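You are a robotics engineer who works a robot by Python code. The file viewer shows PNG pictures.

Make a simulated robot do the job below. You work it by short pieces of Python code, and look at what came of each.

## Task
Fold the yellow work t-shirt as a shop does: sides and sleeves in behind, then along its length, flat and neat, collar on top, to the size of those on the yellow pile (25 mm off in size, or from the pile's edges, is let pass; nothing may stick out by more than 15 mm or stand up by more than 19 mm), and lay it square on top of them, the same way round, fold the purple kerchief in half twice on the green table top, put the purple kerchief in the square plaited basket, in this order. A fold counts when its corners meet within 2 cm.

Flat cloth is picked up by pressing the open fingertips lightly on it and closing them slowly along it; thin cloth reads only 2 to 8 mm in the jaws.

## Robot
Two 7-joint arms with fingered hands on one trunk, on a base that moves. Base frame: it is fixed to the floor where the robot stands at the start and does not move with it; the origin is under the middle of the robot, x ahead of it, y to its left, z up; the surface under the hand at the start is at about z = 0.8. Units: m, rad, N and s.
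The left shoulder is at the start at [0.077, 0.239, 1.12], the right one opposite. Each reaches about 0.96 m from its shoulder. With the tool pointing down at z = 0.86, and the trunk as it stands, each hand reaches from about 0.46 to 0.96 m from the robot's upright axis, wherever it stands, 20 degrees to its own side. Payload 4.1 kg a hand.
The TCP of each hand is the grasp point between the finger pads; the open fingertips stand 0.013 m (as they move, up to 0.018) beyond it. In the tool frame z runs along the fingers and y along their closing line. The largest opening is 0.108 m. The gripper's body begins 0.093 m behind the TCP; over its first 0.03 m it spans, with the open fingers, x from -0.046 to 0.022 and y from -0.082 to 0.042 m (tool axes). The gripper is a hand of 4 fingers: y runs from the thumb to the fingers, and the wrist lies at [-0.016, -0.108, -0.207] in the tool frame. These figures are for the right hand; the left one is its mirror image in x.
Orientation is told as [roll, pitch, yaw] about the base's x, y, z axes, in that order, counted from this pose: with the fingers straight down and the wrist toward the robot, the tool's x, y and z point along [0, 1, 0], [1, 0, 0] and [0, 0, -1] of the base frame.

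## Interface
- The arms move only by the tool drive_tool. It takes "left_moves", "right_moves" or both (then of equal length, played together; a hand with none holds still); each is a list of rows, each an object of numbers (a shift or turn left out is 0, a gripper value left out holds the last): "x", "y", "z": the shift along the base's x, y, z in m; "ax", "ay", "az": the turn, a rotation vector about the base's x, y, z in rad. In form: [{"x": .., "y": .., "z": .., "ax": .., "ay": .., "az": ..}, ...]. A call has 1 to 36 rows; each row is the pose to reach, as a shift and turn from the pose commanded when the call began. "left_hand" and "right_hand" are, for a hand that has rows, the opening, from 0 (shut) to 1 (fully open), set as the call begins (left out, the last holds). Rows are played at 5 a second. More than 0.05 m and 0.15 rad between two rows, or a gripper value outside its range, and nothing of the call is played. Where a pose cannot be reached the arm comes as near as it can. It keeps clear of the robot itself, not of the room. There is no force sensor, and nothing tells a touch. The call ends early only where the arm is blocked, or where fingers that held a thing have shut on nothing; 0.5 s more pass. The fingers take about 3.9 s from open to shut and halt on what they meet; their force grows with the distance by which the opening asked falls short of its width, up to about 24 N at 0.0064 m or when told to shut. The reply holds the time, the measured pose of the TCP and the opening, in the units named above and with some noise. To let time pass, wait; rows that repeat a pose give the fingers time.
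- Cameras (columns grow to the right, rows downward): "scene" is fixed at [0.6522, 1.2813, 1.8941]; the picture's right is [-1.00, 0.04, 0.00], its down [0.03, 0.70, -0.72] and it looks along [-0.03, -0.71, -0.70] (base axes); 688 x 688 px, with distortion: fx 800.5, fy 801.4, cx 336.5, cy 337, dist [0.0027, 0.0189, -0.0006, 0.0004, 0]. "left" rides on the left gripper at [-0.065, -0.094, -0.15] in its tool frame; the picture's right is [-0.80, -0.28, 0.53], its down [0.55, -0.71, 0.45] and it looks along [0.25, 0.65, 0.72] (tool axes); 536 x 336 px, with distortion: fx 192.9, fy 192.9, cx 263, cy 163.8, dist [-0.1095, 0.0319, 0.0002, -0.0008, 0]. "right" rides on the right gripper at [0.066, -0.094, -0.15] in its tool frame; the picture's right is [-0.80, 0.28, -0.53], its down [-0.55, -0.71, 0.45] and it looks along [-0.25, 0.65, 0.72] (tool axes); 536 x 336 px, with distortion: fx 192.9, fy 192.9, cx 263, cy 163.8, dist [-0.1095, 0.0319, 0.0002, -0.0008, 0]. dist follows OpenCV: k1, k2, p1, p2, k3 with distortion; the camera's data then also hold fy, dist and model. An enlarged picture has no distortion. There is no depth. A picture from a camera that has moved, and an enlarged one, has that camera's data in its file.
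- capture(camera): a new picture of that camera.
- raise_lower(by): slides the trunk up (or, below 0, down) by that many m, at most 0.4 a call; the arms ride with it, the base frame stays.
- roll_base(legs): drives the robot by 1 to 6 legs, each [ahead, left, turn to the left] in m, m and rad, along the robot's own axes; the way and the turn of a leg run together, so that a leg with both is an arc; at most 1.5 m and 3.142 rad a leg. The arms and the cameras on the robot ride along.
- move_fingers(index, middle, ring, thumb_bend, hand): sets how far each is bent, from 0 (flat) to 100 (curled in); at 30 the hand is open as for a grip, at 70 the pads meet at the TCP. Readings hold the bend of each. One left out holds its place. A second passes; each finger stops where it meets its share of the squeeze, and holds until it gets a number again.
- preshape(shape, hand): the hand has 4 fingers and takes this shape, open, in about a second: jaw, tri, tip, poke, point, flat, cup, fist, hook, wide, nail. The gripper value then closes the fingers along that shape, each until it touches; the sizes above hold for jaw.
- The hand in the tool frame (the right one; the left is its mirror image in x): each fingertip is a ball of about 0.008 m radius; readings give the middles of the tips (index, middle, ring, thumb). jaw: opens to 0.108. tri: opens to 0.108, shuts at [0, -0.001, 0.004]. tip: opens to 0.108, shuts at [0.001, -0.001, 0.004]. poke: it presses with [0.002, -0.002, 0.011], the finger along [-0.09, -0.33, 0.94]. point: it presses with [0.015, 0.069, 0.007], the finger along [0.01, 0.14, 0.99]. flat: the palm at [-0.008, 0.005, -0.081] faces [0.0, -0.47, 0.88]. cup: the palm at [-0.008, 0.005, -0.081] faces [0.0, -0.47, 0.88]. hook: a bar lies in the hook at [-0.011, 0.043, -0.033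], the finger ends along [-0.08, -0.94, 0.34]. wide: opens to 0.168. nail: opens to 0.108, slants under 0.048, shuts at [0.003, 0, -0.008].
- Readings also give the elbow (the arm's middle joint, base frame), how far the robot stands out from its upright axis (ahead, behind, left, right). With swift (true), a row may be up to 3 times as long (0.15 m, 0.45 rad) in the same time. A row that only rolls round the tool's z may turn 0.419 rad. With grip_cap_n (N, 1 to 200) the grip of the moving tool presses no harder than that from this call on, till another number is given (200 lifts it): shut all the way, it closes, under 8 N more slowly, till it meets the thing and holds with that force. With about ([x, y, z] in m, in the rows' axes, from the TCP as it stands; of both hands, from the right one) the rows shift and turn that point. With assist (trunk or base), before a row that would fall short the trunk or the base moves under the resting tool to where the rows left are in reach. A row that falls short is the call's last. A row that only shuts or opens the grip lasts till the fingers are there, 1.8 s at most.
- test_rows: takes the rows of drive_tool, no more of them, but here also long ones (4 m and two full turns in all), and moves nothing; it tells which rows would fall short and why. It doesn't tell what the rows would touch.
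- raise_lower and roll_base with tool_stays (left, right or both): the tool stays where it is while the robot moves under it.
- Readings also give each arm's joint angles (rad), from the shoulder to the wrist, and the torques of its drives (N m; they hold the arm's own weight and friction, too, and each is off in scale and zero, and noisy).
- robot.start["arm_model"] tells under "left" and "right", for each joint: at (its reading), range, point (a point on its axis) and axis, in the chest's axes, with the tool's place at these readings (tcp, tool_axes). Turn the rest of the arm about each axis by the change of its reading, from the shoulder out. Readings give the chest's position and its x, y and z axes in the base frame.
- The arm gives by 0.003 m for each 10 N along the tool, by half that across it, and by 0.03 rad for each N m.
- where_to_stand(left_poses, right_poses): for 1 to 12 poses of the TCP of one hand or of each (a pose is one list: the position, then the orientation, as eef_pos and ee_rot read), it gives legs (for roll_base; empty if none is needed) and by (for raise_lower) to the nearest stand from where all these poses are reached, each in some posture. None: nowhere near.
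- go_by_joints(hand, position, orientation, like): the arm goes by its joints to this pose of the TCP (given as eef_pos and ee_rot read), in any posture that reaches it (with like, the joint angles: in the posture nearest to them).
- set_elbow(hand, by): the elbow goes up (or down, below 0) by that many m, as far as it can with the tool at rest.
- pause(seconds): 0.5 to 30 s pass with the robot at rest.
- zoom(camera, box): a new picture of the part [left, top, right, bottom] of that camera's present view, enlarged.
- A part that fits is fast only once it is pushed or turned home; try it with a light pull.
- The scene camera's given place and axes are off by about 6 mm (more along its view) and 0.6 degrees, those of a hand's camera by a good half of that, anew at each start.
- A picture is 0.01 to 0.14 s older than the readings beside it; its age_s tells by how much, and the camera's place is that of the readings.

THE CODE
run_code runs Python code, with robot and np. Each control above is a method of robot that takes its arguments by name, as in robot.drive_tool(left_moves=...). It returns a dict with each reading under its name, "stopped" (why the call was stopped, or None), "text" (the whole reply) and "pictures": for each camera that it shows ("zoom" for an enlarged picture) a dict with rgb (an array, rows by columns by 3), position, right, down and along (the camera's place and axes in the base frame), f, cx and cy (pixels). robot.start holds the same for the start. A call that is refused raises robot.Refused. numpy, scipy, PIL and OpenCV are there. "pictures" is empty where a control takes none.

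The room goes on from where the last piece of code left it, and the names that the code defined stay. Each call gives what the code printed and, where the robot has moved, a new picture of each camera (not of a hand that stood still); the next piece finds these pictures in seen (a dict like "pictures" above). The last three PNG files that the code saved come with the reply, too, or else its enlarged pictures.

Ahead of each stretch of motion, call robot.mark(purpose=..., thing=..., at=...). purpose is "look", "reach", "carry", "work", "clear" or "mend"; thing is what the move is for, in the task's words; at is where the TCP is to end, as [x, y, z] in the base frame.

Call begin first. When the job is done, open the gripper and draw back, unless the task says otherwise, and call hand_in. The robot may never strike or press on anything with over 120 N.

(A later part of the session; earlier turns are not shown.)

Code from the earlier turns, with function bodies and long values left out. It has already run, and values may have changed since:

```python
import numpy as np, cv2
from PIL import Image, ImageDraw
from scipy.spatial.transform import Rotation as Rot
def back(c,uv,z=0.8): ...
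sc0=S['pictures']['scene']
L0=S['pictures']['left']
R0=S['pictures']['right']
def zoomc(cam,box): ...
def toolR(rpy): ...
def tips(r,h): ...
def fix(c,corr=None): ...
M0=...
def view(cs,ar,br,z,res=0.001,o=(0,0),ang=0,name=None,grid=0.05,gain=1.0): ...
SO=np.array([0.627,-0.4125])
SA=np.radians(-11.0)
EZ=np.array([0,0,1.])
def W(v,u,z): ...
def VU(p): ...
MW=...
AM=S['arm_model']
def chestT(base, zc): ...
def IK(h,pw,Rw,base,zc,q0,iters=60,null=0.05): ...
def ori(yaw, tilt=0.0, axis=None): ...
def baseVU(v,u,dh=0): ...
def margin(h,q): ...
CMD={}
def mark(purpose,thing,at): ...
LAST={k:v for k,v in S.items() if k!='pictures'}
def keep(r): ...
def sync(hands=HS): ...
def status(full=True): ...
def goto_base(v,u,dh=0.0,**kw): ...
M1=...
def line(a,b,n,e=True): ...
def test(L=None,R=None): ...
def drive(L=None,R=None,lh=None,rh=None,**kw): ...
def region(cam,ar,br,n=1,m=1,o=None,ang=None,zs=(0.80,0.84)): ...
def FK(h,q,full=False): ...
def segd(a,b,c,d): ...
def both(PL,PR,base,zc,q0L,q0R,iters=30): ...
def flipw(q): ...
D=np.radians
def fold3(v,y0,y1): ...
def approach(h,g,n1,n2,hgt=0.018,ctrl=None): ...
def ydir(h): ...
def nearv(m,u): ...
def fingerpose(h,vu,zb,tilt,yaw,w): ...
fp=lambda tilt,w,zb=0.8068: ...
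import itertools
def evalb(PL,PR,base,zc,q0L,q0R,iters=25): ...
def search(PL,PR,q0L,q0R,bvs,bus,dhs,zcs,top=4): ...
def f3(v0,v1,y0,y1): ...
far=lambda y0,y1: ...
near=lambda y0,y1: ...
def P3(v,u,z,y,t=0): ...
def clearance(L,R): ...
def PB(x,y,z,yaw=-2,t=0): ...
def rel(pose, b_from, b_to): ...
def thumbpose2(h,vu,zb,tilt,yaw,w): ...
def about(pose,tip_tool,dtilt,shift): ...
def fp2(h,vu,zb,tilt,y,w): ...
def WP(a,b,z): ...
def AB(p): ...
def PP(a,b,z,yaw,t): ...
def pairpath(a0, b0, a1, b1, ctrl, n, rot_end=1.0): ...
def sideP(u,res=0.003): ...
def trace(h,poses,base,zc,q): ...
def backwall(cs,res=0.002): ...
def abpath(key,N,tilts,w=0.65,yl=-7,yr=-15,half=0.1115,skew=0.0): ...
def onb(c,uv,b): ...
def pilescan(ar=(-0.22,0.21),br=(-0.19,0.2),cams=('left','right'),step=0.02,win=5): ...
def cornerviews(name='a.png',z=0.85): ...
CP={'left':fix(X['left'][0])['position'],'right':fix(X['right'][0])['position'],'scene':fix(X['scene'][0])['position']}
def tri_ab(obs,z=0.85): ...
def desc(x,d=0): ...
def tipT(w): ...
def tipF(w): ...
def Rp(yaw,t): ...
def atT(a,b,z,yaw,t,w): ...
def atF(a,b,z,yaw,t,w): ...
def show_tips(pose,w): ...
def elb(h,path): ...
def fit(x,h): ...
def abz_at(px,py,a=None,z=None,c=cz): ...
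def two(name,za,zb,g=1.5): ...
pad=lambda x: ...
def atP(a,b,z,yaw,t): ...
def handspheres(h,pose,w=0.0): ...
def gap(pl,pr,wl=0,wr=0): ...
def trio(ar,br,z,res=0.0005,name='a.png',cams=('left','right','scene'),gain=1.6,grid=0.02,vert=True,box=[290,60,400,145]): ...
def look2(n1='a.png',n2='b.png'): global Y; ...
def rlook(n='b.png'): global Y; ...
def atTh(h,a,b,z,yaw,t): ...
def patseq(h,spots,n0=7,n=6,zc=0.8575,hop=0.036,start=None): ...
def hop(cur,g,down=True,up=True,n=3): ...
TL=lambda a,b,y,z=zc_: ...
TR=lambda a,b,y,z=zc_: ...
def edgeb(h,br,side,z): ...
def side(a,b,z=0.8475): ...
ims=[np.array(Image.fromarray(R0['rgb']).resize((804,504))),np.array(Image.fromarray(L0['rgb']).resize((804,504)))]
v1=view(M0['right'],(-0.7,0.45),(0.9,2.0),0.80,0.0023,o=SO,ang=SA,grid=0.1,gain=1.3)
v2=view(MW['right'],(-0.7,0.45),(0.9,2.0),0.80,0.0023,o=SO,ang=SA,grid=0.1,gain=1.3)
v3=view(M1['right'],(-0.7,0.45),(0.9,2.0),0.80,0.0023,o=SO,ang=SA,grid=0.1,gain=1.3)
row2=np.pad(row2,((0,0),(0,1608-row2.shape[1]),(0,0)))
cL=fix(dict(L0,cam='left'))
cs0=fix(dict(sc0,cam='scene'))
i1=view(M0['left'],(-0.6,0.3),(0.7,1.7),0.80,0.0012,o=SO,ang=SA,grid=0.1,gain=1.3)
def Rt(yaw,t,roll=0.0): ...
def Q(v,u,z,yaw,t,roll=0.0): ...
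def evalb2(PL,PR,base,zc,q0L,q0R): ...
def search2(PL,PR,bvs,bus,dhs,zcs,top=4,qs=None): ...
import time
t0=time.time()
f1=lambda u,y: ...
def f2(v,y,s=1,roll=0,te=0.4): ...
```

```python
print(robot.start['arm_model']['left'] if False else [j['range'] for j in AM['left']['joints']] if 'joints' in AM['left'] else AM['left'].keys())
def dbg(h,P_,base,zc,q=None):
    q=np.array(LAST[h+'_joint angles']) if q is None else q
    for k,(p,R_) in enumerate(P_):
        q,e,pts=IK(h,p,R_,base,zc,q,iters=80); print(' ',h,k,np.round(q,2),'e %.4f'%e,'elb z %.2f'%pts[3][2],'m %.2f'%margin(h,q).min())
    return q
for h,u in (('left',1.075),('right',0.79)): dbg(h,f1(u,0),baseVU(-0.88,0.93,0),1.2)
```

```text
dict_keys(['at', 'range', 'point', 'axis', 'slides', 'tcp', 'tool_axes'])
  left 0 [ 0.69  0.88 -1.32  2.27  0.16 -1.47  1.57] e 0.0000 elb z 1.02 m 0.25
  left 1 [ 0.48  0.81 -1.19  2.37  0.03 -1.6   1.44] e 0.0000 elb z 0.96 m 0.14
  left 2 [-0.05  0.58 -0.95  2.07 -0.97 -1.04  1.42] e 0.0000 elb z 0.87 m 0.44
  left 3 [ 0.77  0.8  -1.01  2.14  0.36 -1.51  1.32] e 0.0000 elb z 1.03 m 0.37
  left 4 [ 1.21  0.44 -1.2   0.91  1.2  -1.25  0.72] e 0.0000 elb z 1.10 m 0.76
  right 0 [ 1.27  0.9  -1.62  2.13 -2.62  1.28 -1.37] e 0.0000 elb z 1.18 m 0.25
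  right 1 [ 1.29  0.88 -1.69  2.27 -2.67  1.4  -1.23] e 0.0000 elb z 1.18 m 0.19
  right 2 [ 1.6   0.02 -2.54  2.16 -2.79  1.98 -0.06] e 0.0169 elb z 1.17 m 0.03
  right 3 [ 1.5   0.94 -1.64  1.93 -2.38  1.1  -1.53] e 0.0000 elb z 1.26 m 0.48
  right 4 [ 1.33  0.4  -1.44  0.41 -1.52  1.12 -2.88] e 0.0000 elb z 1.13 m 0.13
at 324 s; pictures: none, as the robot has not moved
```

```python
print(np.array(AM['left']['range']).T,np.array(AM['right']['range']).T,sep='\n')
qL0=np.array(LAST['left_joint angles']); qR0=np.array(LAST['right_joint angles']); qRf=flipw(qR0); print(qRf)
def evalb2(PL,PR,base,zc,q0L,q0R):
    q={'left':q0L,'right':q0R}; score=9; dmin=9; cp,cR=chestT(base,zc); dch=9
    for k,(a,b) in enumerate(zip(PL,PR)):
        seg={}
        for h,(p,R_) in (('left',a),('right',b)):
            q[h],e,pts=IK(h,p,R_,base,zc,q[h],iters=70 if k==0 else 40)
            if e>0.002: return -1,None
            m=margin(h,q[h]); m[3]=min(2.5*(2.513-q[h][3]),q[h][3]-0.45); score=min(score,m.min(),(pts[3][2]-0.90)*5 if VU(pts[3])[0]>-0.50 else 9)
            seg[h]=[(pts[2],pts[3]),(pts[3],pts[5])]
            dch=min(dch,segd(pts[3],pts[5],cp+cR@np.array([0.03,0.07,-0.1]),cp+cR@np.array([0.03,-0.07,-0.1])))
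        dmin=min(dmin,min(segd(*s,*t) for s in seg['left'] for t in seg['right']))
    return min(score,(dmin-0.13)*8,(dch-0.17)*8),(round(dmin,2),round(dch,2),np.round(q['left'],2),np.round(q['right'],2))
for nm,qr in (('as is',qR0),('unflipped',qRf)):
    print('=====',nm)
    print('fold 1'); search2(f1(1.075,0),f1(0.79,0),[-0.78,-0.84,-0.90],[0.93],[0],[1.1,1.2,1.3],qs=(qL0,qr),top=3)
    for nm,PL_,PR_ in (('P2',f2(-0.108,-110,1,-0.25,0.3),f2(-0.235,-68,1,0.25,0.3)),('P1a',f2(-0.108,-85),f2(-0.235,75,-1)),('P1b',f2(-0.235,-75),f2(-0.108,80,-1))):
        print(nm)
        if nm=='P2': search2(PL_,PR_,[-0.66,-0.76],[1.3,1.45,1.6],[-40,-55,-70],[1.2,1.3],qs=(qL0,qr),top=3)
        else: search2(PL_,PR_,[-0.70,-0.80],[0.8,0.95,1.1],[-10,10,30],[1.2,1.3],qs=(qL0,qr),top=3)
```

```text
[[-1.1519 -0.4014 -2.5656  0.0349 -2.8623 -2.0071 -3.002 ]
 [ 2.9671  2.5656  2.5656  2.5133  2.8623  2.0071  3.002 ]]
[[-1.1519 -0.4014 -2.5656  0.0349 -2.8623 -2.0071 -3.002 ]
 [ 2.9671  2.5656  2.5656  2.5133  2.8623  2.0071  3.002 ]]
[ 1.267   1.597  -1.424   1.616   1.5426 -0.744   0.3876]
===== as is
fold 1
   n 0
P2
   n 0
P1a
   n 0
P1b
   n 0
===== unflipped
fold 1
   0.47 -0.78 0.93 0 1.3 0.32 0.3 [ 0.81  0.45 -0.92  1.29  0.77 -1.38  0.84] [ 0.8   0.42 -0.89  1.28  0.73 -1.4   0.82]
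   0.46 -0.84 0.93 0 1.3 0.32 0.34 [ 0.97  0.35 -0.98  0.93  0.88 -1.24  0.69] [ 0.96  0.33 -0.95  0.91  0.85 -1.25  0.69]
   0.20 -0.9 0.93 0 1.2 0.32 0.34 [ 1.24  0.32 -1.1   0.66  1.16 -1.25  0.57] [ 1.24  0.3  -1.1   0.65  1.15 -1.25  0.57]
   n 4
P2
   n 0
P1a
   0.43 -0.7 0.95 10 1.2 0.22 0.41 [ 1.55  0.09 -1.81  0.88 -1.1   0.92  2.42] [ 0.49  1.23 -1.29  2.23  0.23 -0.15  0.62]
   0.24 -0.7 1.1 -10 1.3 0.23 0.39 [ 1.48  0.03 -2.26  0.69 -0.62  0.68  2.41] [ 0.48  0.92 -0.94  1.83  1.85 -0.65 -1.14]
   0.20 -0.7 1.1 -10 1.2 0.24 0.41 [ 1.26  0.22 -1.31  1.3   1.27 -1.21  0.01] [ 0.64  1.1  -1.01  2.06  1.87 -0.57 -0.92]
   n 6
P1b
   0.41 -0.7 0.95 10 1.2 0.24 0.41 [ 1.23  0.24 -1.46  1.82  1.11 -1.25  0.36] [ 0.64  1.09 -0.99  1.95  1.74 -0.44 -0.71]
   0.32 -0.7 1.1 -10 1.2 0.24 0.4 [ 1.33  0.29 -1.54  1.75  1.13 -1.15  0.66] [ 0.69  0.72 -0.69  1.55  1.86 -1.06 -1.09]
   0.26 -0.7 1.1 10 1.2 0.24 0.39 [ 1.41 -0.14 -1.51  1.39  1.24 -1.14  0.37] [ 0.26  1.12 -0.42  1.8   2.01 -0.87 -1.11]
   n 9
at 324 s; pictures: none, as the robot has not moved
```

```python
PLb,PRb=f2(-0.235,-80),f2(-0.108,88,-1)
print([float(gap(a_,b_,0.02,0.02)[0]) for a_,b_ in zip(PLb,PRb)])
res=[]
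for bv,bu,dh,zc in itertools.product([-0.73,-0.77,-0.81],[0.92,1.0,1.08],[-5,5,15],[1.2,1.27]):
    B_=baseVU(bv,bu,D(dh)); s1,i1=evalb2(f1(1.075,0),f1(0.79,0),B_,zc,qL0,qRf); s2,i2=evalb2(PLb,PRb,B_,zc,qL0,qRf)
    res.append((min(s1,s2),s1,s2,bv,bu,dh,zc))
res.sort(key=lambda x:-x[0])
for r_ in res[:8]: print(np.round(r_,2))
print('best fold2',[np.round(r_,2) for r_ in sorted(res,key=lambda x:-x[2])[:5]])
c=fix(dict(robot.capture(camera='scene')['pictures']['scene'],cam='scene'))
for z in (0.15,0.2,0.25): print(z,[VU(back(c,[p_],z)[0]) for p_ in ([522,440],[585,440],[630,400],[467,405])])
```

```text
[0.051, 0.051, 0.055, 0.052, 0.042]
[ 0.28  0.3   0.28 -0.77  1.08  5.    1.27]
[ 0.15  0.15  0.33 -0.73  1.08  5.    1.27]
[ 0.12  0.27  0.12 -0.73  1.08 -5.    1.27]
[ 0.1   0.1   0.2  -0.77  1.   15.    1.27]
[ 0.08  0.08  0.1  -0.73  1.08 15.    1.27]
[-0.08  0.1  -0.08 -0.73  1.    5.    1.27]
[-1.   -1.   -1.   -0.73  0.92 -5.    1.2 ]
[-1.    0.22 -1.   -0.73  0.92 -5.    1.27]
best fold2 [array([-1.  , -1.  ,  0.4 , -0.73,  1.08,  5.  ,  1.2 ]), array([-1.  , -1.  ,  0.4 , -0.73,  1.  , 15.  ,  1.2 ]), array([-1.  , -1.  ,  0.37, -0.73,  1.  ,  5.  ,  1.2 ]), array([-1.  , -1.  ,  0.37, -0.77,  1.08,  5.  ,  1.2 ]), array([-1.  , -1.  ,  0.33, -0.73,  1.08, -5.  ,  1.2 ])]
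0.15 [array([-0.6085,  0.2464]), array([-0.7789,  0.2198]), array([-0.916 ,  0.0527]), array([-0.4552,  0.1437])]
0.2 [array([-0.5997,  0.2873]), array([-0.7652,  0.2614]), array([-0.8984,  0.0991]), array([-0.4508,  0.1875])]
0.25 [array([-0.5908,  0.3281]), array([-0.7515,  0.303 ]), array([-0.8807,  0.1454]), array([-0.4464,  0.2312])]
at 324 s; pictures: none, as the robot has not moved
```

```python
mark('reach','purple kerchief',W(-0.36,0.79,0.812))
keep(robot.preshape(shape='jaw',hand='left')); keep(robot.preshape(shape='jaw',hand='right'))
keep(robot.raise_lower(by=0.07))
goto_base(-0.77,0.55,D(2)); sync(); status()
tg=Q(-0.30,0.20,1.06,60,0.0)
qf,e,pts=IK('right',tg[0],tg[1],LAST['robot x, y, heading'],LAST['chest position'][2],np.array([0.8,0.9,-1.0,1.7,1.3,-0.9,0.0]),iters=150); print(np.round(qf,2),e,gap(CMD['left'],tg,0.1,0.1))
def rpy(R_):
    return [float(x) for x in Rot.from_matrix(R_@toolR([0,0,0]).T).as_euler('xyz')]
print(rpy(CMD['left'][1]),LAST['left_ee_rot'],rpy(tg[1]))
```

```text
leg [-0.11261301639077355, 0.5667929707269592, 0.019920367320510335]
t 330.6 stopped None base vu [-0.7714  0.5434] dh 0.030 chest z 1.2685
  left vu [-0.1991  0.4692] z 1.0704 rot [-0.005  0.014 -0.075] w 0.1056 err [0. 0. 0.] tipz [1.0573 1.0575 1.0613 1.0617]
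     q [1.473, 0.415, -1.342, 2.011, 0.888, -1.752, 1.92] elbow [0.484, 0.446, 1.263] tq [21.04, 5.43, 9.31, -0.09, -1.75, -0.12, 0.04]
  right vu [-0.1265  0.1062] z 1.0603 rot [ 0.     0.021 -0.161] w 0.1053 err [0. 0. 0.] tipz [1.0475 1.0468 1.0503 1.052 ]
     q [1.258, 1.597, -1.417, 1.613, -1.597, 0.742, -2.758] elbow [0.098, -0.348, 1.355] tq [17.05, 8.12, 10.55, -2.63, 0.74, -0.83, -0.3]
[ 0.14  1.67 -0.17  2.33  1.81 -0.86 -0.31] 6.9892299579386875e-09 (np.float64(0.139), np.int64(71), np.int64(48))
[-0.0050000000000000044, 0.014000000000000012, -0.075] [-0.005, 0.014, -0.075] [0.0, 0.0, 0.8552113334772213]
at 331 s; pictures: scene, right, left
```

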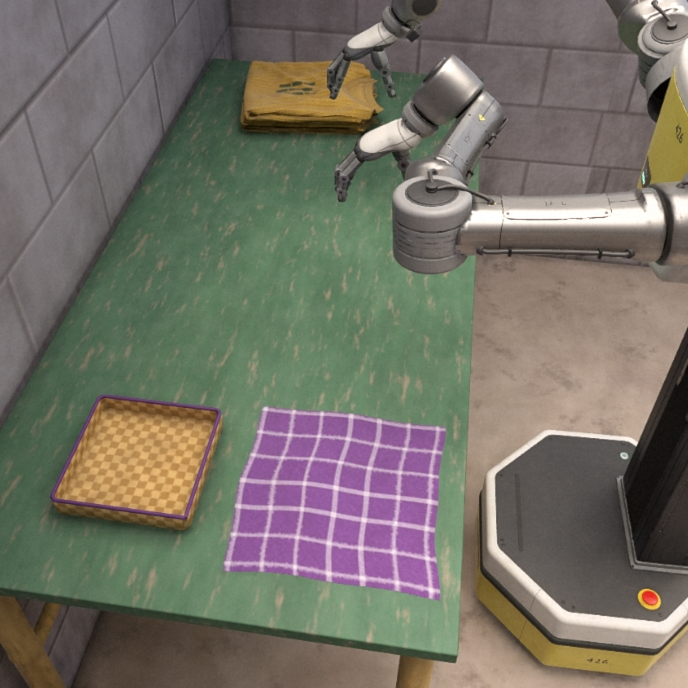

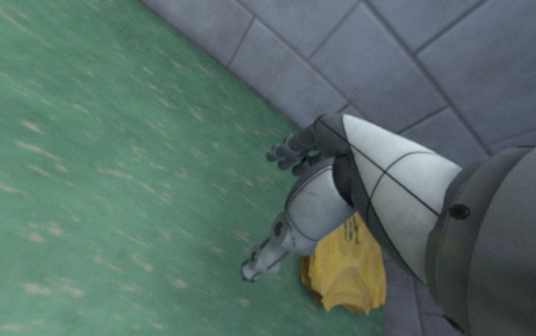

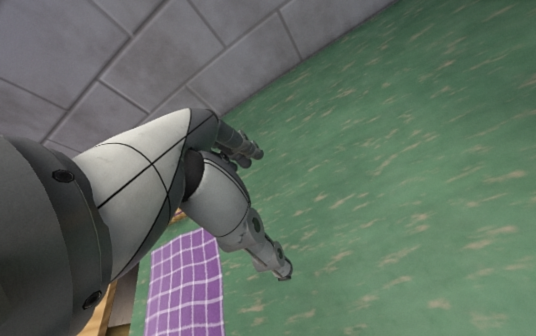

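```python
tg=Q(-0.30,0.16,1.06,60,0.0)
qf,e,pts=IK('right',tg[0],tg[1],LAST['robot x, y, heading'],LAST['chest position'][2],np.array([0.7,1.3,-0.8,2.0,1.6,-0.9,-0.2]),iters=80,null=0.01); print(np.round(qf,2),e)
keep(robot.go_by_joints(hand='right',position=[float(x) for x in tg[0]],orientation=rpy(tg[1]),like=[float(x) for x in qf])); sync(); status()
c=robot.capture(camera='right')['pictures']['right']; c=dict(c,cam='right')
i1=view([c],(-1.3,0.0),(0.5,2.2),0.0,0.003,o=SO,ang=SA,grid=0.2,gain=1.3)
i0=np.array(Image.fromarray(np.clip(c['rgb']*1.4,0,255).astype(np.uint8)).resize((int(536*i1.shape[0]/336),i1.shape[0])))
Image.fromarray(np.hstack([i0,i1])).save('a.png')
```

```text
[ 0.41  1.87 -0.56  2.25  2.08 -0.7  -0.59] 1.1007261073553461e-07
t 335.8 stopped None base vu [-0.7695  0.5435] dh 0.036 chest z 1.2688
  left vu [-0.1988  0.4666] z 1.0702 rot [-0.004  0.014 -0.075] w 0.1056 err [0. 0. 0.] tipz [1.0571 1.0573 1.0611 1.0615]
     q [1.473, 0.419, -1.342, 2.012, 0.888, -1.752, 1.918] elbow [0.484, 0.446, 1.263] tq [21.17, 6.21, 9.41, 0.01, -1.64, -0.13, 0.11]
  right vu [-0.2995  0.16  ] z 1.0604 rot [0.    0.    0.852] w 0.1053 err [0. 0. 0.] tipz [1.0489 1.0482 1.0517 1.0508]
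     q [0.539, 1.902, -0.693, 2.267, 2.1, -0.674, -0.602] elbow [-0.015, -0.344, 1.391] tq [10.56, 13.63, 9.25, -2.4, -0.45, 0.44, -0.3]
at 336 s; pictures: scene, right, a.png
```

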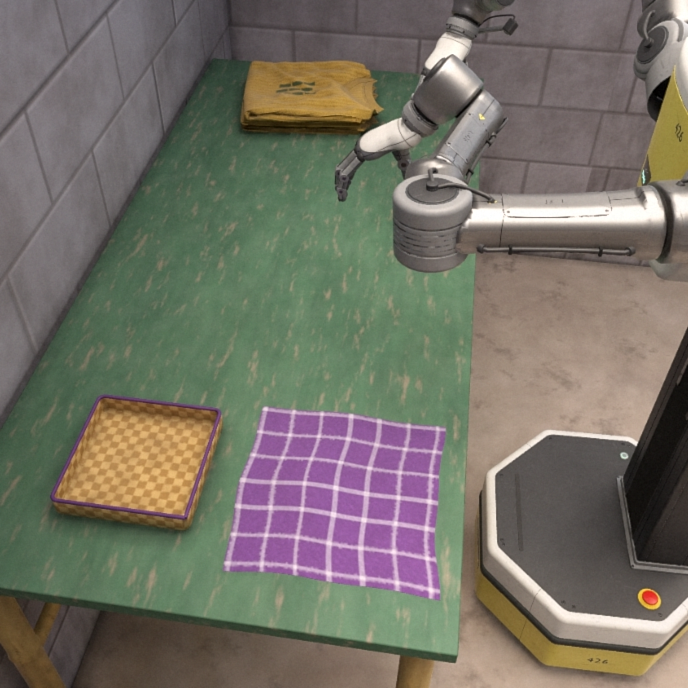

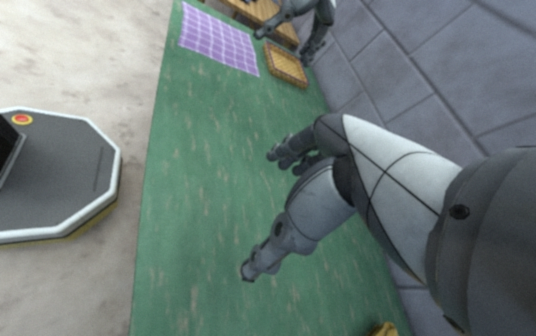

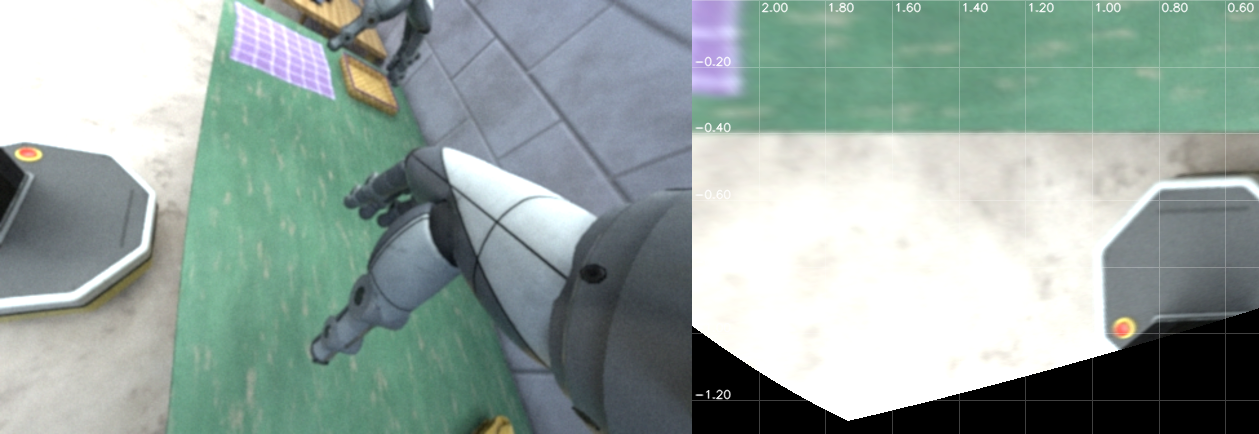

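```python
zo=zoomc('right',[170,0,330,100]); Image.fromarray(np.clip(zo['rgb']*1.4,0,255).astype(np.uint8)).resize((1072,664),Image.LANCZOS).save('a.png')
mark('reach','purple kerchief',W(-0.36,0.79,0.812))
goto_base(-0.77,1.08,D(5)); sync(); status()
zo2=zoomc('right',[130,0,340,160]); Image.fromarray(np.clip(zo2['rgb']*1.4,0,255).astype(np.uint8)).resize((1072,664),Image.LANCZOS).save('b.png')
```

```text
leg [0.0325828910686439, 0.5356181145769465, 0.051280244880340234]
t 339.0 stopped None base vu [-0.7691  1.0755] dh 0.079 chest z 1.2688
  left vu [-0.1916  1.0199] z 1.0700 rot [-0.002  0.014 -0.031] w 0.1056 err [0. 0. 0.] tipz [1.0569 1.0571 1.061  1.0613]
     q [1.473, 0.417, -1.342, 2.011, 0.888, -1.752, 1.918] elbow [0.581, 0.987, 1.263] tq [20.39, 6.38, 10.11, 0.45, -1.79, -0.25, 0.06]
  right vu [-0.2789  0.7088] z 1.0591 rot [0.002 0.    0.897] w 0.1053 err [0. 0. 0.] tipz [1.0476 1.0469 1.0503 1.0495]
     q [0.538, 1.904, -0.695, 2.265, 2.103, -0.674, -0.607] elbow [0.117, 0.177, 1.391] tq [10.62, 13.17, 9.83, -2.15, -0.49, 0.46, -0.34]
at 339 s; pictures: scene, right, left, a.png, b.png
```

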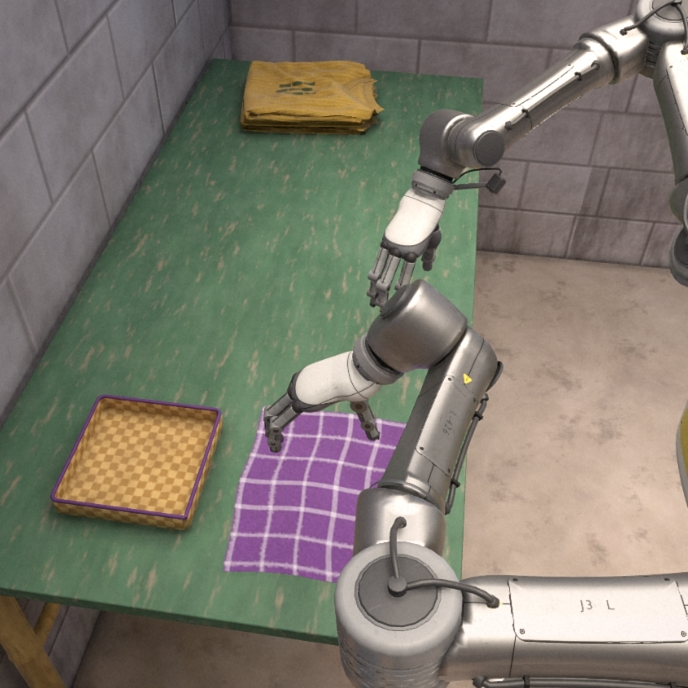

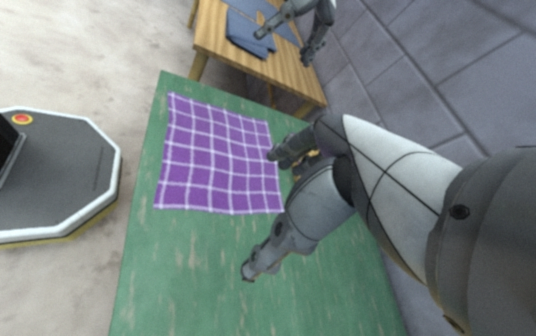

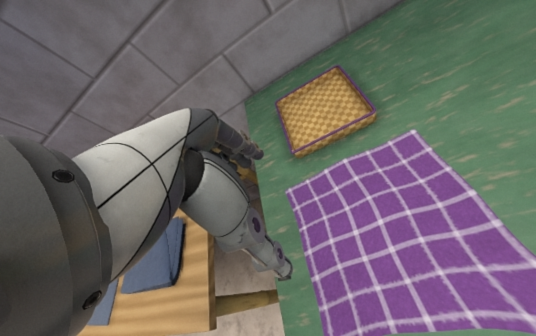

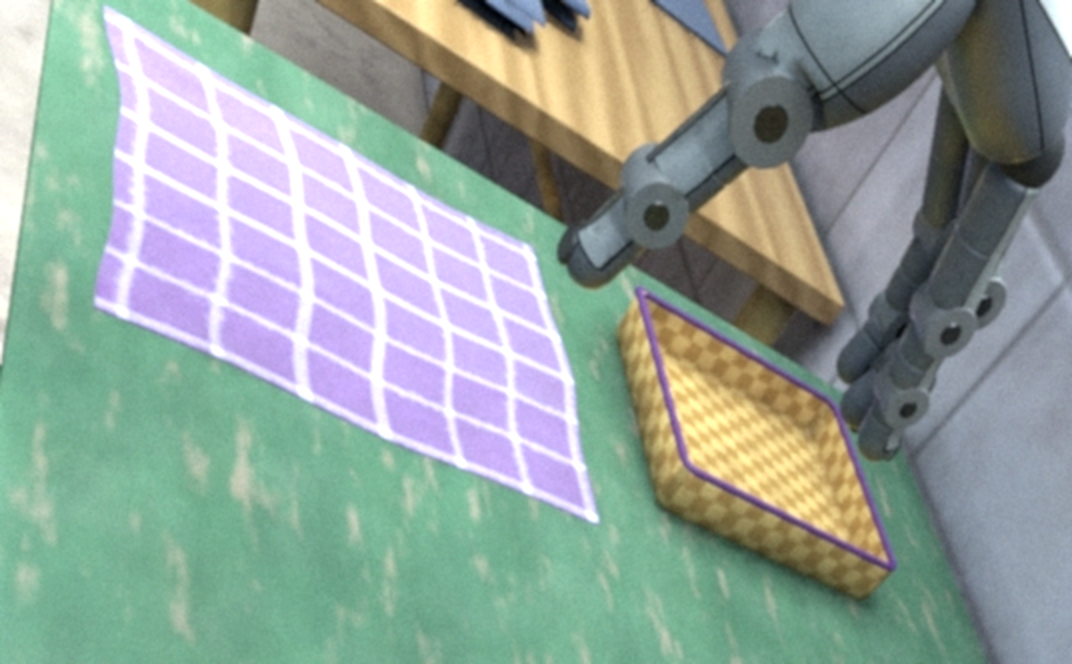

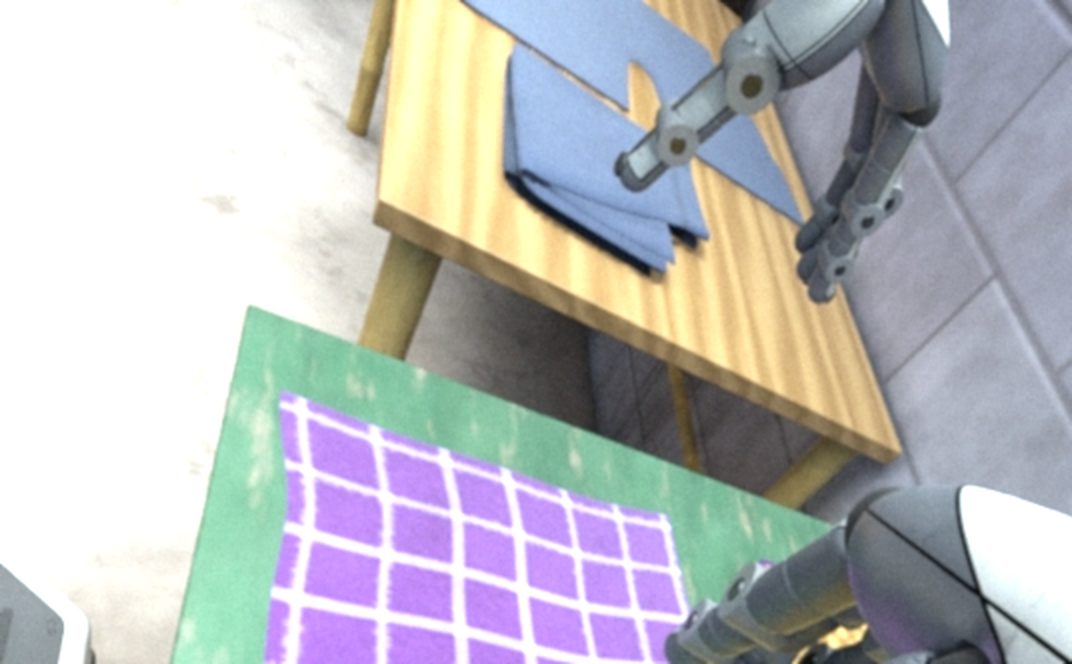

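```python
def vmos(h,vr,ur,n=3,m=2,zs=(0.79,0.83)): return region(h,vr,ur,n,m,o=SO,ang=SA,zs=zs)
def vv(cs_,vr,ur,z=0.8005,res=0.0007,gain=1.2,grid=0.05): return view(cs_,vr,ur,z,res,o=SO,ang=SA,gain=gain,grid=grid)
KL=vmos('left',(-0.42,0.27),(0.72,1.2),3,3); KR=vmos('right',(-0.42,0.27),(0.72,1.2),3,3)
Image.fromarray(np.hstack([vv(KL,(-0.43,0.29),(0.72,1.2)),vv(KR,(-0.43,0.29),(0.72,1.2),gain=1.0)])).save('a.png')
OL=vmos('left',(-0.4,0.1),(1.25,1.8),2,2); OR=vmos('right',(-0.4,0.4),(1.25,1.8),2,2)
Image.fromarray(np.hstack([vv(OL,(-0.4,0.2),(1.2,1.9),z=0.8,res=0.0012),vv(OR,(-0.4,0.2),(1.2,1.9),z=0.8,res=0.0012,gain=1.0)])).save('b.png')
for h,c_ in (('left',KL),('right',KR)): CP[h]=fix(c_[0])['position']; print(h,VU(CP[h]),CP[h][2])
```

```text
left [-0.2724  0.9427] 1.2224142007062946
right [-0.3846  0.6568] 1.2093844313990532
at 339 s; pictures: a.png, b.png
```

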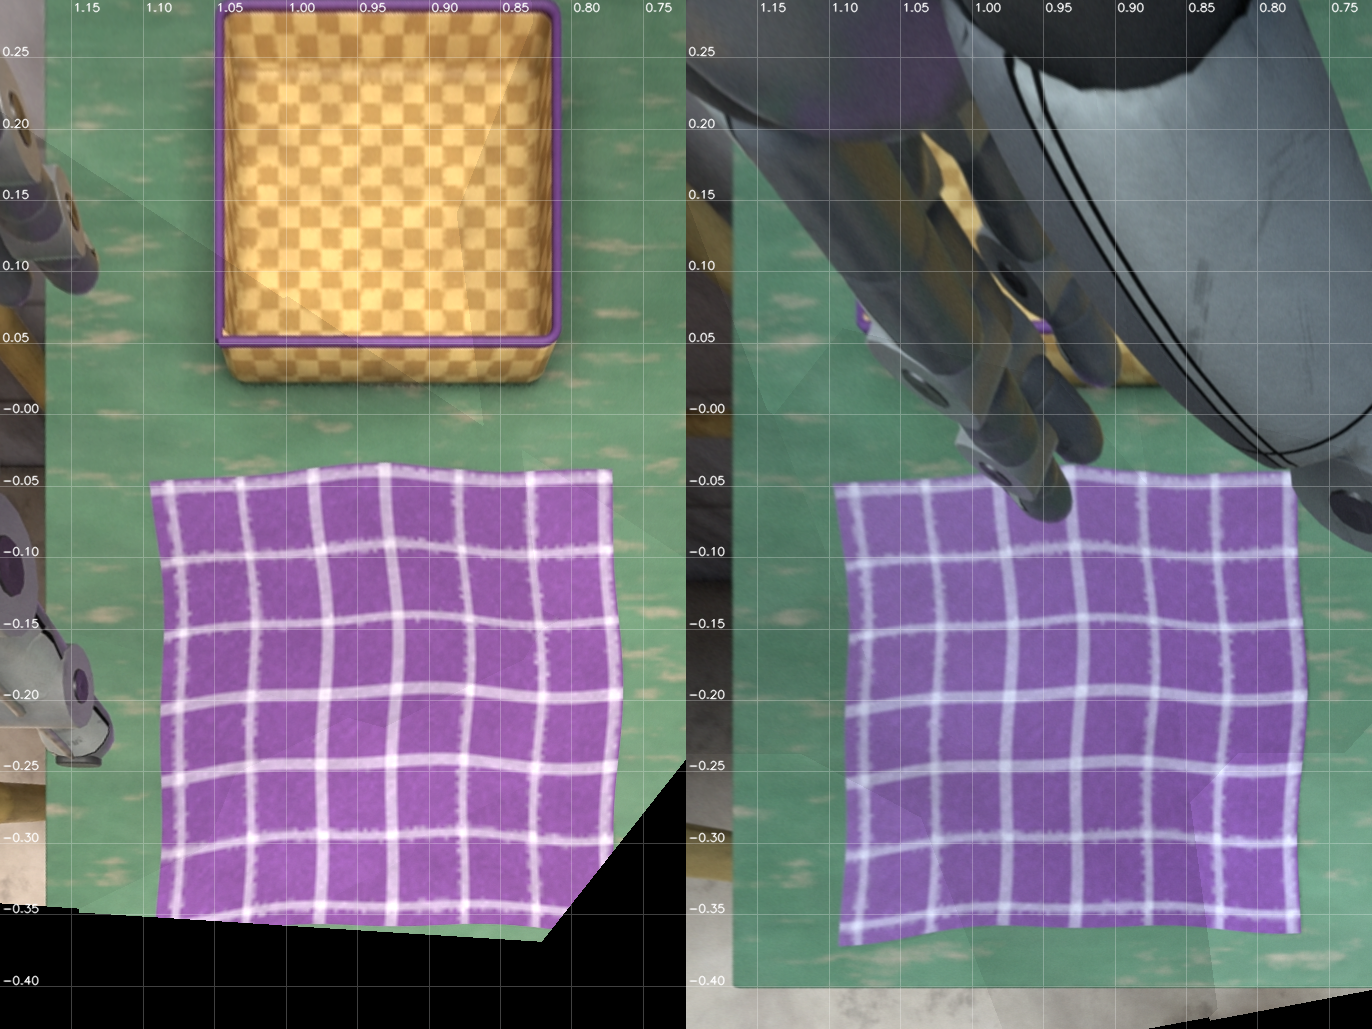

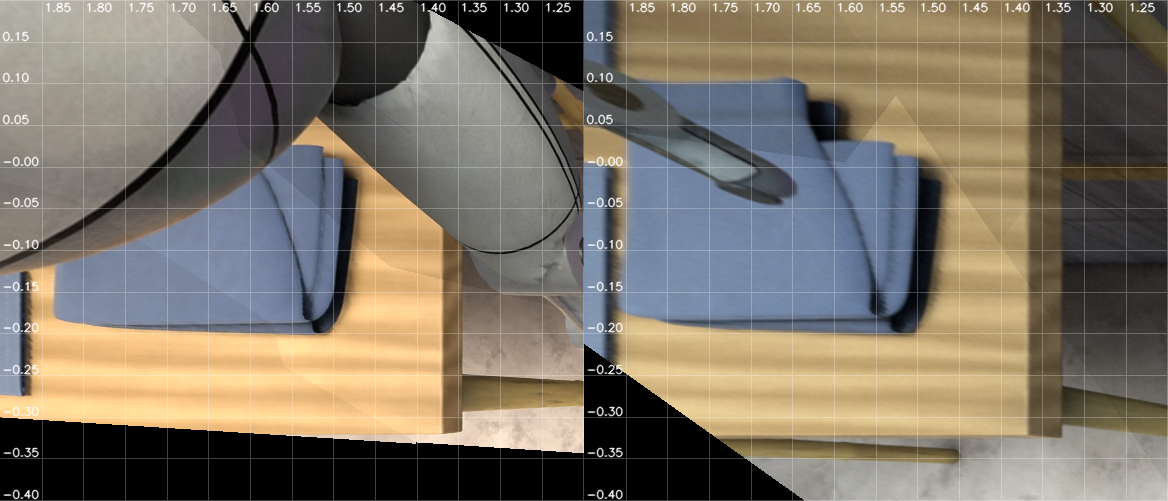

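```python
def QF(v,u,z,yaw,t,w,roll=0): R_=Rt(yaw,t,roll); return (W(v,u,z)-R_@tipF(w),R_)
def QT(v,u,z,yaw,t,w,roll=0): R_=Rt(yaw,t,roll); return (W(v,u,z)-R_@tipT(w),R_)
def tipsVU(h): return np.array([np.r_[VU(t_),t_[2]] for t_ in tips(LAST,h)])
w0=0.040; uL,uR=1.070,0.792
aL=QF(-0.335,uL,0.8083,0,0.035,w0); aR=QF(-0.327,uR,0.8083,0,0.035,w0)
L=approach('left',aL,12,3,0.016); R=approach('right',aR,12,3,0.016)
sl=line(aL,QF(-0.381,uL,0.8083,0,0.035,w0),6); sr=line(aR,QF(-0.381,uR,0.8083,0,0.035,w0),6)
scL=QT(-0.4115,uL,0.779,0,-0.65,w0); scR=QT(-0.4115,uR,0.779,0,-0.65,w0)
print([float(gap(a_,b_,w0,w0)[0]) for a_,b_ in zip(L,R)])
ok=test(L+sl+line(sl[-1],scL,7),R+sr+line(sr[-1],scR,7))
if ok:
    mark('reach','purple kerchief (near corners)',aL[0])
    drive(L,R,lh=w0/0.108,rh=w0/0.108); status()
    print(tipsVU('left'),tipsVU('right'))
```

```text
[0.173, 0.174, 0.175, 0.178, 0.166, 0.148, 0.131, 0.116, 0.102, 0.092, 0.086, 0.086, 0.086, 0.086, 0.086]
L steps [0.034 0.122]
R steps [0.032 0.122]
right hand would fall short: row 9, 10, 11, 12, 13, 14, 15, 16, 17, 18, 19, 20, 21, 22, 23, 24, 25, 26, 27, 28 (row 9: joint 1, 2 at its end (1 is at the shoulder); short by 0.008 m and 0.017 rad; another posture of the arm reaches the last pose; with assist the robot looks for a place from which the rows are in reach)
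at 339 s; pictures: scene
```

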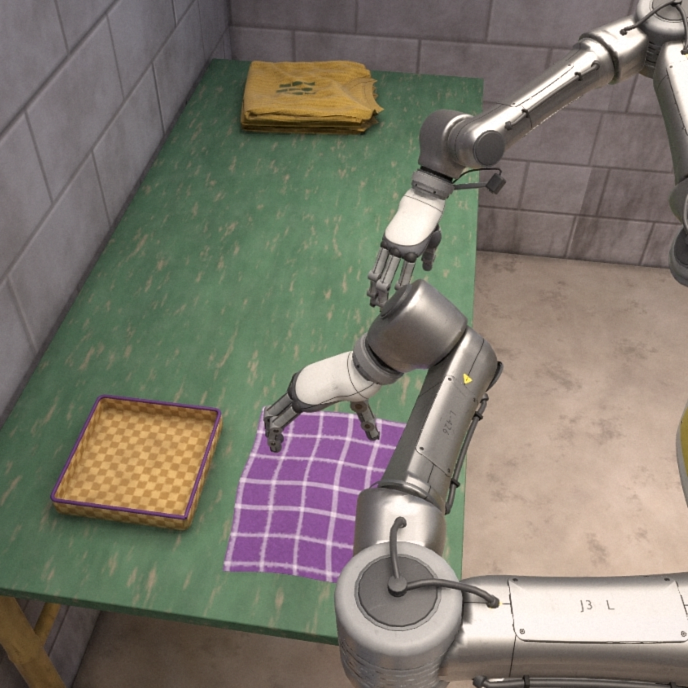

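```python
elb('right',R+sr+line(sr[-1],scR,7))
B_=LAST['robot x, y, heading']; zc=LAST['chest position'][2]
print('target postures')
qq=dbg('right',[(aR[0]+0.05*EZ,aR[1]),aR,sr[-1],scR,Q(-0.26,uR,0.90,0,-0.1),Q(-0.105,uR,0.815,0,0.45)],B_,zc,np.array([0.5,0.7,-0.9,2.2,0.3,-1.4,1.3]))
qq=dbg('left',[(aL[0]+0.05*EZ,aL[1]),aL,sl[-1],scL,Q(-0.26,uL,0.90,0,-0.1),Q(-0.105,uL,0.815,0,0.45)],B_,zc)
```

```text
right 0 [ 0.52  1.92 -0.71  2.32  2.   -0.61 -0.46] 0.0 elbow [-0.6182  0.4824] 1.395 wrist [-0.3303  0.6179] 1.265
right 3 [ 0.33  1.98 -0.78  2.48  1.08 -0.41  0.55] 0.0387 elbow [-0.6291  0.4861] 1.408 wrist [-0.3749  0.6524] 1.248
right 6 [ 0.17  1.76 -0.86  2.48  0.36 -0.76  1.29] 0.0861 elbow [-0.6139  0.4662] 1.323 wrist [-0.4062  0.6903] 1.174
right 9 [ 0.11  1.38 -0.99  2.48  0.08 -1.15  1.48] 0.0275 elbow [-0.6066  0.4758] 1.174 wrist [-0.4453  0.7598] 1.085
right 12 [ 0.06  1.24 -1.04  2.38 -0.05 -1.15  1.51] 0.0 elbow [-0.6173  0.4924] 1.12 wrist [-0.4556  0.7757] 1.033
right 15 [ 0.04  1.23 -1.04  2.37 -0.08 -1.14  1.51] 0.0 elbow [-0.6237  0.4936] 1.115 wrist [-0.4621  0.7757] 1.024
right 18 [-0.04  1.24 -1.05  2.41 -0.17 -1.15  1.53] 0.0 elbow [-0.6452  0.4897] 1.118 wrist [-0.4936  0.7757] 1.024
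right 21 [-0.13  1.23 -1.04  2.4  -0.33 -1.13  1.58] 0.0 elbow [-0.6693  0.4901] 1.113 wrist [-0.5219  0.7757] 1.015
right 24 [-0.31  1.11 -0.96  2.2  -0.89 -0.99  1.81] 0.0 elbow [-0.7288  0.5083] 1.083 wrist [-0.5737  0.7757] 0.959
right 27 [-0.37  1.01 -0.9   1.99 -1.36 -0.98  2.13] 0.0 elbow [-0.7551  0.5284] 1.058 wrist [-0.6023  0.7757] 0.898
target postures
  right 0 [ 0.01  1.25 -0.89  2.48  0.05 -1.23  1.42] e 0.0028 elb z 1.12 m 0.03
  right 1 [-0.02  1.17 -0.93  2.36 -0.04 -1.15  1.41] e 0.0000 elb z 1.10 m 0.16
  right 2 [-0.14  1.21 -0.98  2.43 -0.19 -1.16  1.48] e 0.0000 elb z 1.11 m 0.09
  right 3 [-0.39  1.   -0.87  1.99 -1.37 -0.96  2.12] e 0.0000 elb z 1.06 m 0.52
  right 4 [ 0.2   1.24 -0.87  2.38  0.11 -1.18  1.41] e 0.0000 elb z 1.13 m 0.14
  right 5 [ 0.85  0.96 -1.18  1.55  1.08 -1.14  0.9 ] e 0.0000 elb z 1.15 m 0.86
  left 0 [ 0.91  0.4  -1.65  2.25  0.23 -1.82  1.9 ] e 0.0000 elb z 1.05 m 0.19
  left 1 [ 0.47  0.31 -1.39  2.08 -0.1  -1.75  1.45] e 0.0000 elb z 0.94 m 0.25
  left 2 [-0.1   0.   -1.06  2.06 -0.56 -1.6   0.8 ] e 0.0000 elb z 0.89 m 0.40
  left 3 [-0.17  0.22 -1.19  1.76 -1.36 -1.07  1.51] e 0.0000 elb z 0.89 m 0.63
  left 4 [ 0.31 -0.01 -0.9   1.97 -0.35 -1.68  0.83] e 0.0000 elb z 0.91 m 0.33
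  left 5 [ 1.07  0.17 -1.19  1.12  0.89 -1.34  1.05] e 0.0000 elb z 1.09 m 0.57
at 339 s; pictures: none, as the robot has not moved
```

```python
def apath(h,g,ctrl,n1=13,n2=3): return approach(h,g,n1,n2,0.016,ctrl=ctrl)
R=apath('right',aR,[W(-0.22,0.73,0.93),W(-0.29,0.79,0.86)]); L=apath('left',aL,[W(-0.24,1.05,0.95),W(-0.32,1.07,0.86)])
print([float(gap(a_,b_,w0,w0)[0]) for a_,b_ in zip(L,R)])
rest=lambda sc,u:line(sc,Q(-0.30,u,0.88,0,-0.2),4,False)
ok=test(L+sl+line(sl[-1],scL,7)+rest(scL,uL),R+sr+line(sr[-1],scR,7)+rest(scR,uR))
elb('right',R)
```

```text
[0.179, 0.185, 0.191, 0.197, 0.183, 0.167, 0.149, 0.132, 0.116, 0.103, 0.093, 0.087, 0.086, 0.086, 0.086, 0.086]
L steps [0.031 0.122]
R steps [0.031 0.122]
every row is in reach
right 0 [ 0.51  1.85 -0.72  2.26  1.95 -0.63 -0.47] 0.0 elbow [-0.6037  0.4771] 1.37 wrist [-0.3129  0.612 ] 1.246
right 3 [ 0.39  1.68 -0.83  2.31  1.16 -0.53  0.29] 0.0 elbow [-0.5854  0.4692] 1.304 wrist [-0.3231  0.6488] 1.174
right 6 [ 0.16  1.44 -0.78  2.33  0.51 -0.77  0.91] 0.0 elbow [-0.5946  0.4722] 1.201 wrist [-0.3632  0.7041] 1.106
right 9 [ 0.01  1.22 -0.79  2.38  0.18 -1.08  1.2 ] 0.0 elbow [-0.6248  0.4933] 1.115 wrist [-0.4164  0.7553] 1.062
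right 12 [-0.08  1.13 -0.82  2.4   0.01 -1.2   1.31] 0.0 elbow [-0.6549  0.506 ] 1.083 wrist [-0.4556  0.7757] 1.04
right 15 [-0.09  1.11 -0.83  2.36 -0.02 -1.17  1.32] 0.0 elbow [-0.658   0.5101] 1.076 wrist [-0.4556  0.7757] 1.024
at 339 s; pictures: scene
```

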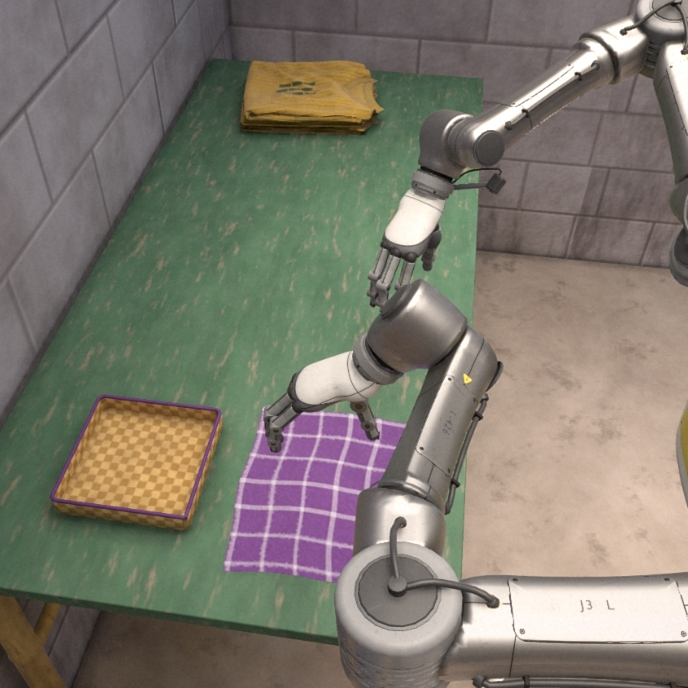

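```python
elb('left',L+sl+line(sl[-1],scL,7))
mark('reach','purple kerchief (near corners)',aL[0])
drive(L,R,lh=w0/0.108,rh=w0/0.108); status()
print(tipsVU('left'),tipsVU('right'),sep='\n')
```

```text
left 0 [ 1.46  0.41 -1.39  2.01  0.86 -1.71  1.93] 0.0 elbow [-0.3152  1.3677] 1.257 wrist [-0.3059  1.0253] 1.26
left 3 [ 1.37  0.44 -1.55  2.1   0.72 -1.66  2.02] 0.0 elbow [-0.3228  1.3869] 1.223 wrist [-0.3424  1.0473] 1.188
left 6 [ 1.25  0.43 -1.71  2.17  0.53 -1.64  2.09] 0.0 elbow [-0.3373  1.4   ] 1.174 wrist [-0.3914  1.0685] 1.115
left 9 [ 1.14  0.42 -1.82  2.19  0.37 -1.65  2.12] 0.0 elbow [-0.3561  1.4065] 1.128 wrist [-0.4362  1.0822] 1.064
left 12 [ 1.06  0.4  -1.85  2.19  0.28 -1.68  2.11] 0.0 elbow [-0.3726  1.4085] 1.097 wrist [-0.4637  1.0863] 1.04
left 15 [ 1.    0.4  -1.84  2.15  0.23 -1.67  2.07] 0.0 elbow [-0.3848  1.4119] 1.078 wrist [-0.4637  1.0863] 1.024
left 18 [ 0.94  0.38 -1.84  2.18  0.19 -1.73  2.06] 0.0 elbow [-0.3987  1.412 ] 1.058 wrist [-0.4867  1.0863] 1.024
left 21 [ 0.88  0.37 -1.84  2.21  0.13 -1.8   2.04] 0.0 elbow [-0.4143  1.4111] 1.037 wrist [-0.5097  1.0863] 1.024
left 24 [ 0.8   0.32 -1.96  2.11 -0.22 -1.89  2.04] 0.0 elbow [-0.4382  1.4001] 1.008 wrist [-0.557   1.0863] 0.981
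left 27 [ 0.67  0.29 -2.02  1.89 -0.65 -1.92  2.  ] 0.0 elbow [-0.4816  1.3949] 0.97 wrist [-0.597   1.0863] 0.913
left 28 [ 0.62  0.29 -2.    1.83 -0.75 -1.9   1.98] 0.0 elbow [-0.4971  1.397 ] 0.959 wrist [-0.6024  1.0863] 0.898
t 342.8 stopped None base vu [-0.7692  1.0754] dh 0.079 chest z 1.2692
  left vu [-0.3634  1.0722] z 0.8143 rot [ 0.     0.035 -0.192] w 0.0393 err [-0.0001  0.0022  0.001 ] tipz [0.8018 0.802  0.8048 0.8043]
     q [1.044, 0.403, -1.885, 2.175, 0.244, -1.665, 2.126] elbow [0.528, 1.043, 1.09] tq [14.81, 2.75, 5.89, 4.16, -1.33, -0.2, 0.0]
  right vu [-0.3553  0.7939] z 0.8146 rot [-0.005  0.035 -0.19 ] w 0.0402 err [-0.0001  0.0019  0.0013] tipz [0.802  0.8019 0.8061 0.805 ]
     q [-0.113, 1.068, -0.803, 2.374, -0.028, -1.201, 1.272] elbow [0.072, 0.22, 1.065] tq [5.38, 9.8, 6.13, 6.02, -1.42, 0.16, -0.31]
[[-0.3362  1.064   0.8098]
 [-0.3362  1.0827  0.81  ]
 [-0.3349  1.0993  0.8128]
 [-0.3916  1.0738  0.8123]]
[[-0.3278  0.8018  0.81  ]
 [-0.3276  0.7848  0.8099]
 [-0.3273  0.7653  0.8141]
 [-0.3842  0.792   0.813 ]]
at 343 s; pictures: scene, right, left
```

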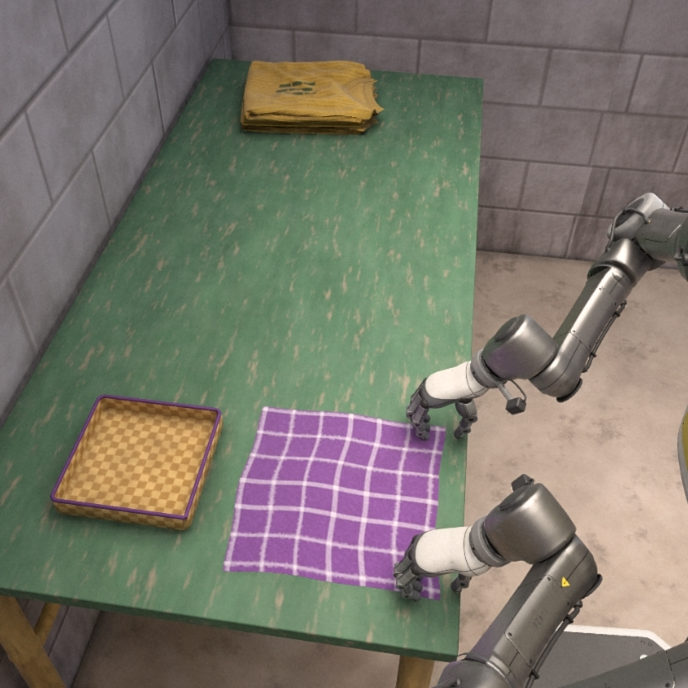

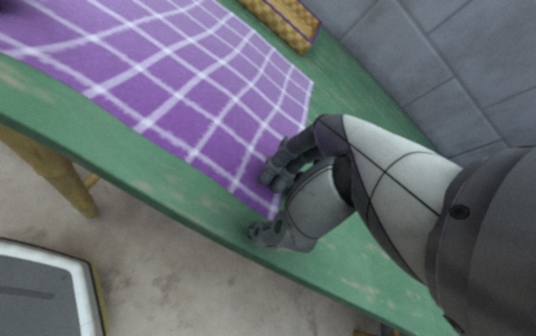

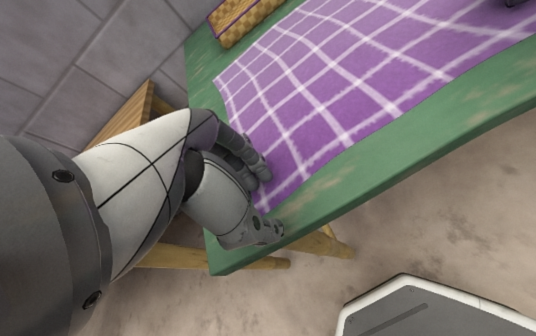

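```python
sl=line(CMD['left'],QF(-0.3805,uL,0.8086,0,0.035,w0),6); sr=line(CMD['right'],QF(-0.3805,uR,0.8086,0,0.035,w0),6)
mark('work','purple kerchief (slide its edge over the table edge)',sl[-1][0])
drive(sl,sr); status(False); print(tipsVU('left'),tipsVU('right'),sep='\n')
def ktop(vr,ur,z=0.8008,res=0.0004,cams=('left','right','scene'),name='a.png',vert=True,grid=0.02,gain=1.3):
    Z={h:(vmos(h,vr,ur,3,2) if h!='scene' else region('scene',vr,ur,2,2,o=SO,ang=SA,zs=(0.79,0.83))) for h in cams}
    for h in cams: CP[h]=fix(Z[h][0])['position']
    ims=[vv(Z[h],vr,ur,z,res,gain if h!='scene' else 1.05,grid) for h in cams]
    Image.fromarray(np.vstack(ims) if vert else np.hstack(ims)).save(name); print({h:np.round(np.r_[VU(CP[h]),CP[h][2]],3) for h in cams}); return Z
Z=ktop((-0.45,-0.35),(0.73,1.13),res=0.0003)
two('b.png',zoomc('left',[220,150,340,260])['rgb'],zoomc('right',[196,150,316,260])['rgb'],g=1.5)
```

```text
t 345.2 stopped None base vu [-0.7692  1.0754] dh 0.079 chest z 1.2686
  left vu [-0.409   1.0718] z 0.8144 rot [ 0.     0.035 -0.192] w 0.0399 err [-0.0003  0.0019  0.0008] tipz [0.8017 0.8021 0.8049 0.8047]
  right vu [-0.4084  0.7934] z 0.8144 rot [-0.005  0.035 -0.19 ] w 0.0402 err [0.0002 0.0013 0.0008] tipz [0.8019 0.8017 0.8059 0.8048]
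[[-0.3812  1.0638  0.8097]
 [-0.3819  1.0823  0.8101]
 [-0.3806  1.0989  0.8129]
 [-0.4382  1.0742  0.8127]]
[[-0.3813  0.801   0.8099]
 [-0.3807  0.7843  0.8097]
 [-0.3803  0.7648  0.8139]
 [-0.4373  0.7915  0.8128]]
{'left': array([-0.498,  1.008,  0.969]), 'right': array([-0.498,  0.863,  0.967]), 'scene': array([-0.302,  1.667,  1.89 ])}
at 345 s; pictures: scene, right, left, a.png, b.png
```

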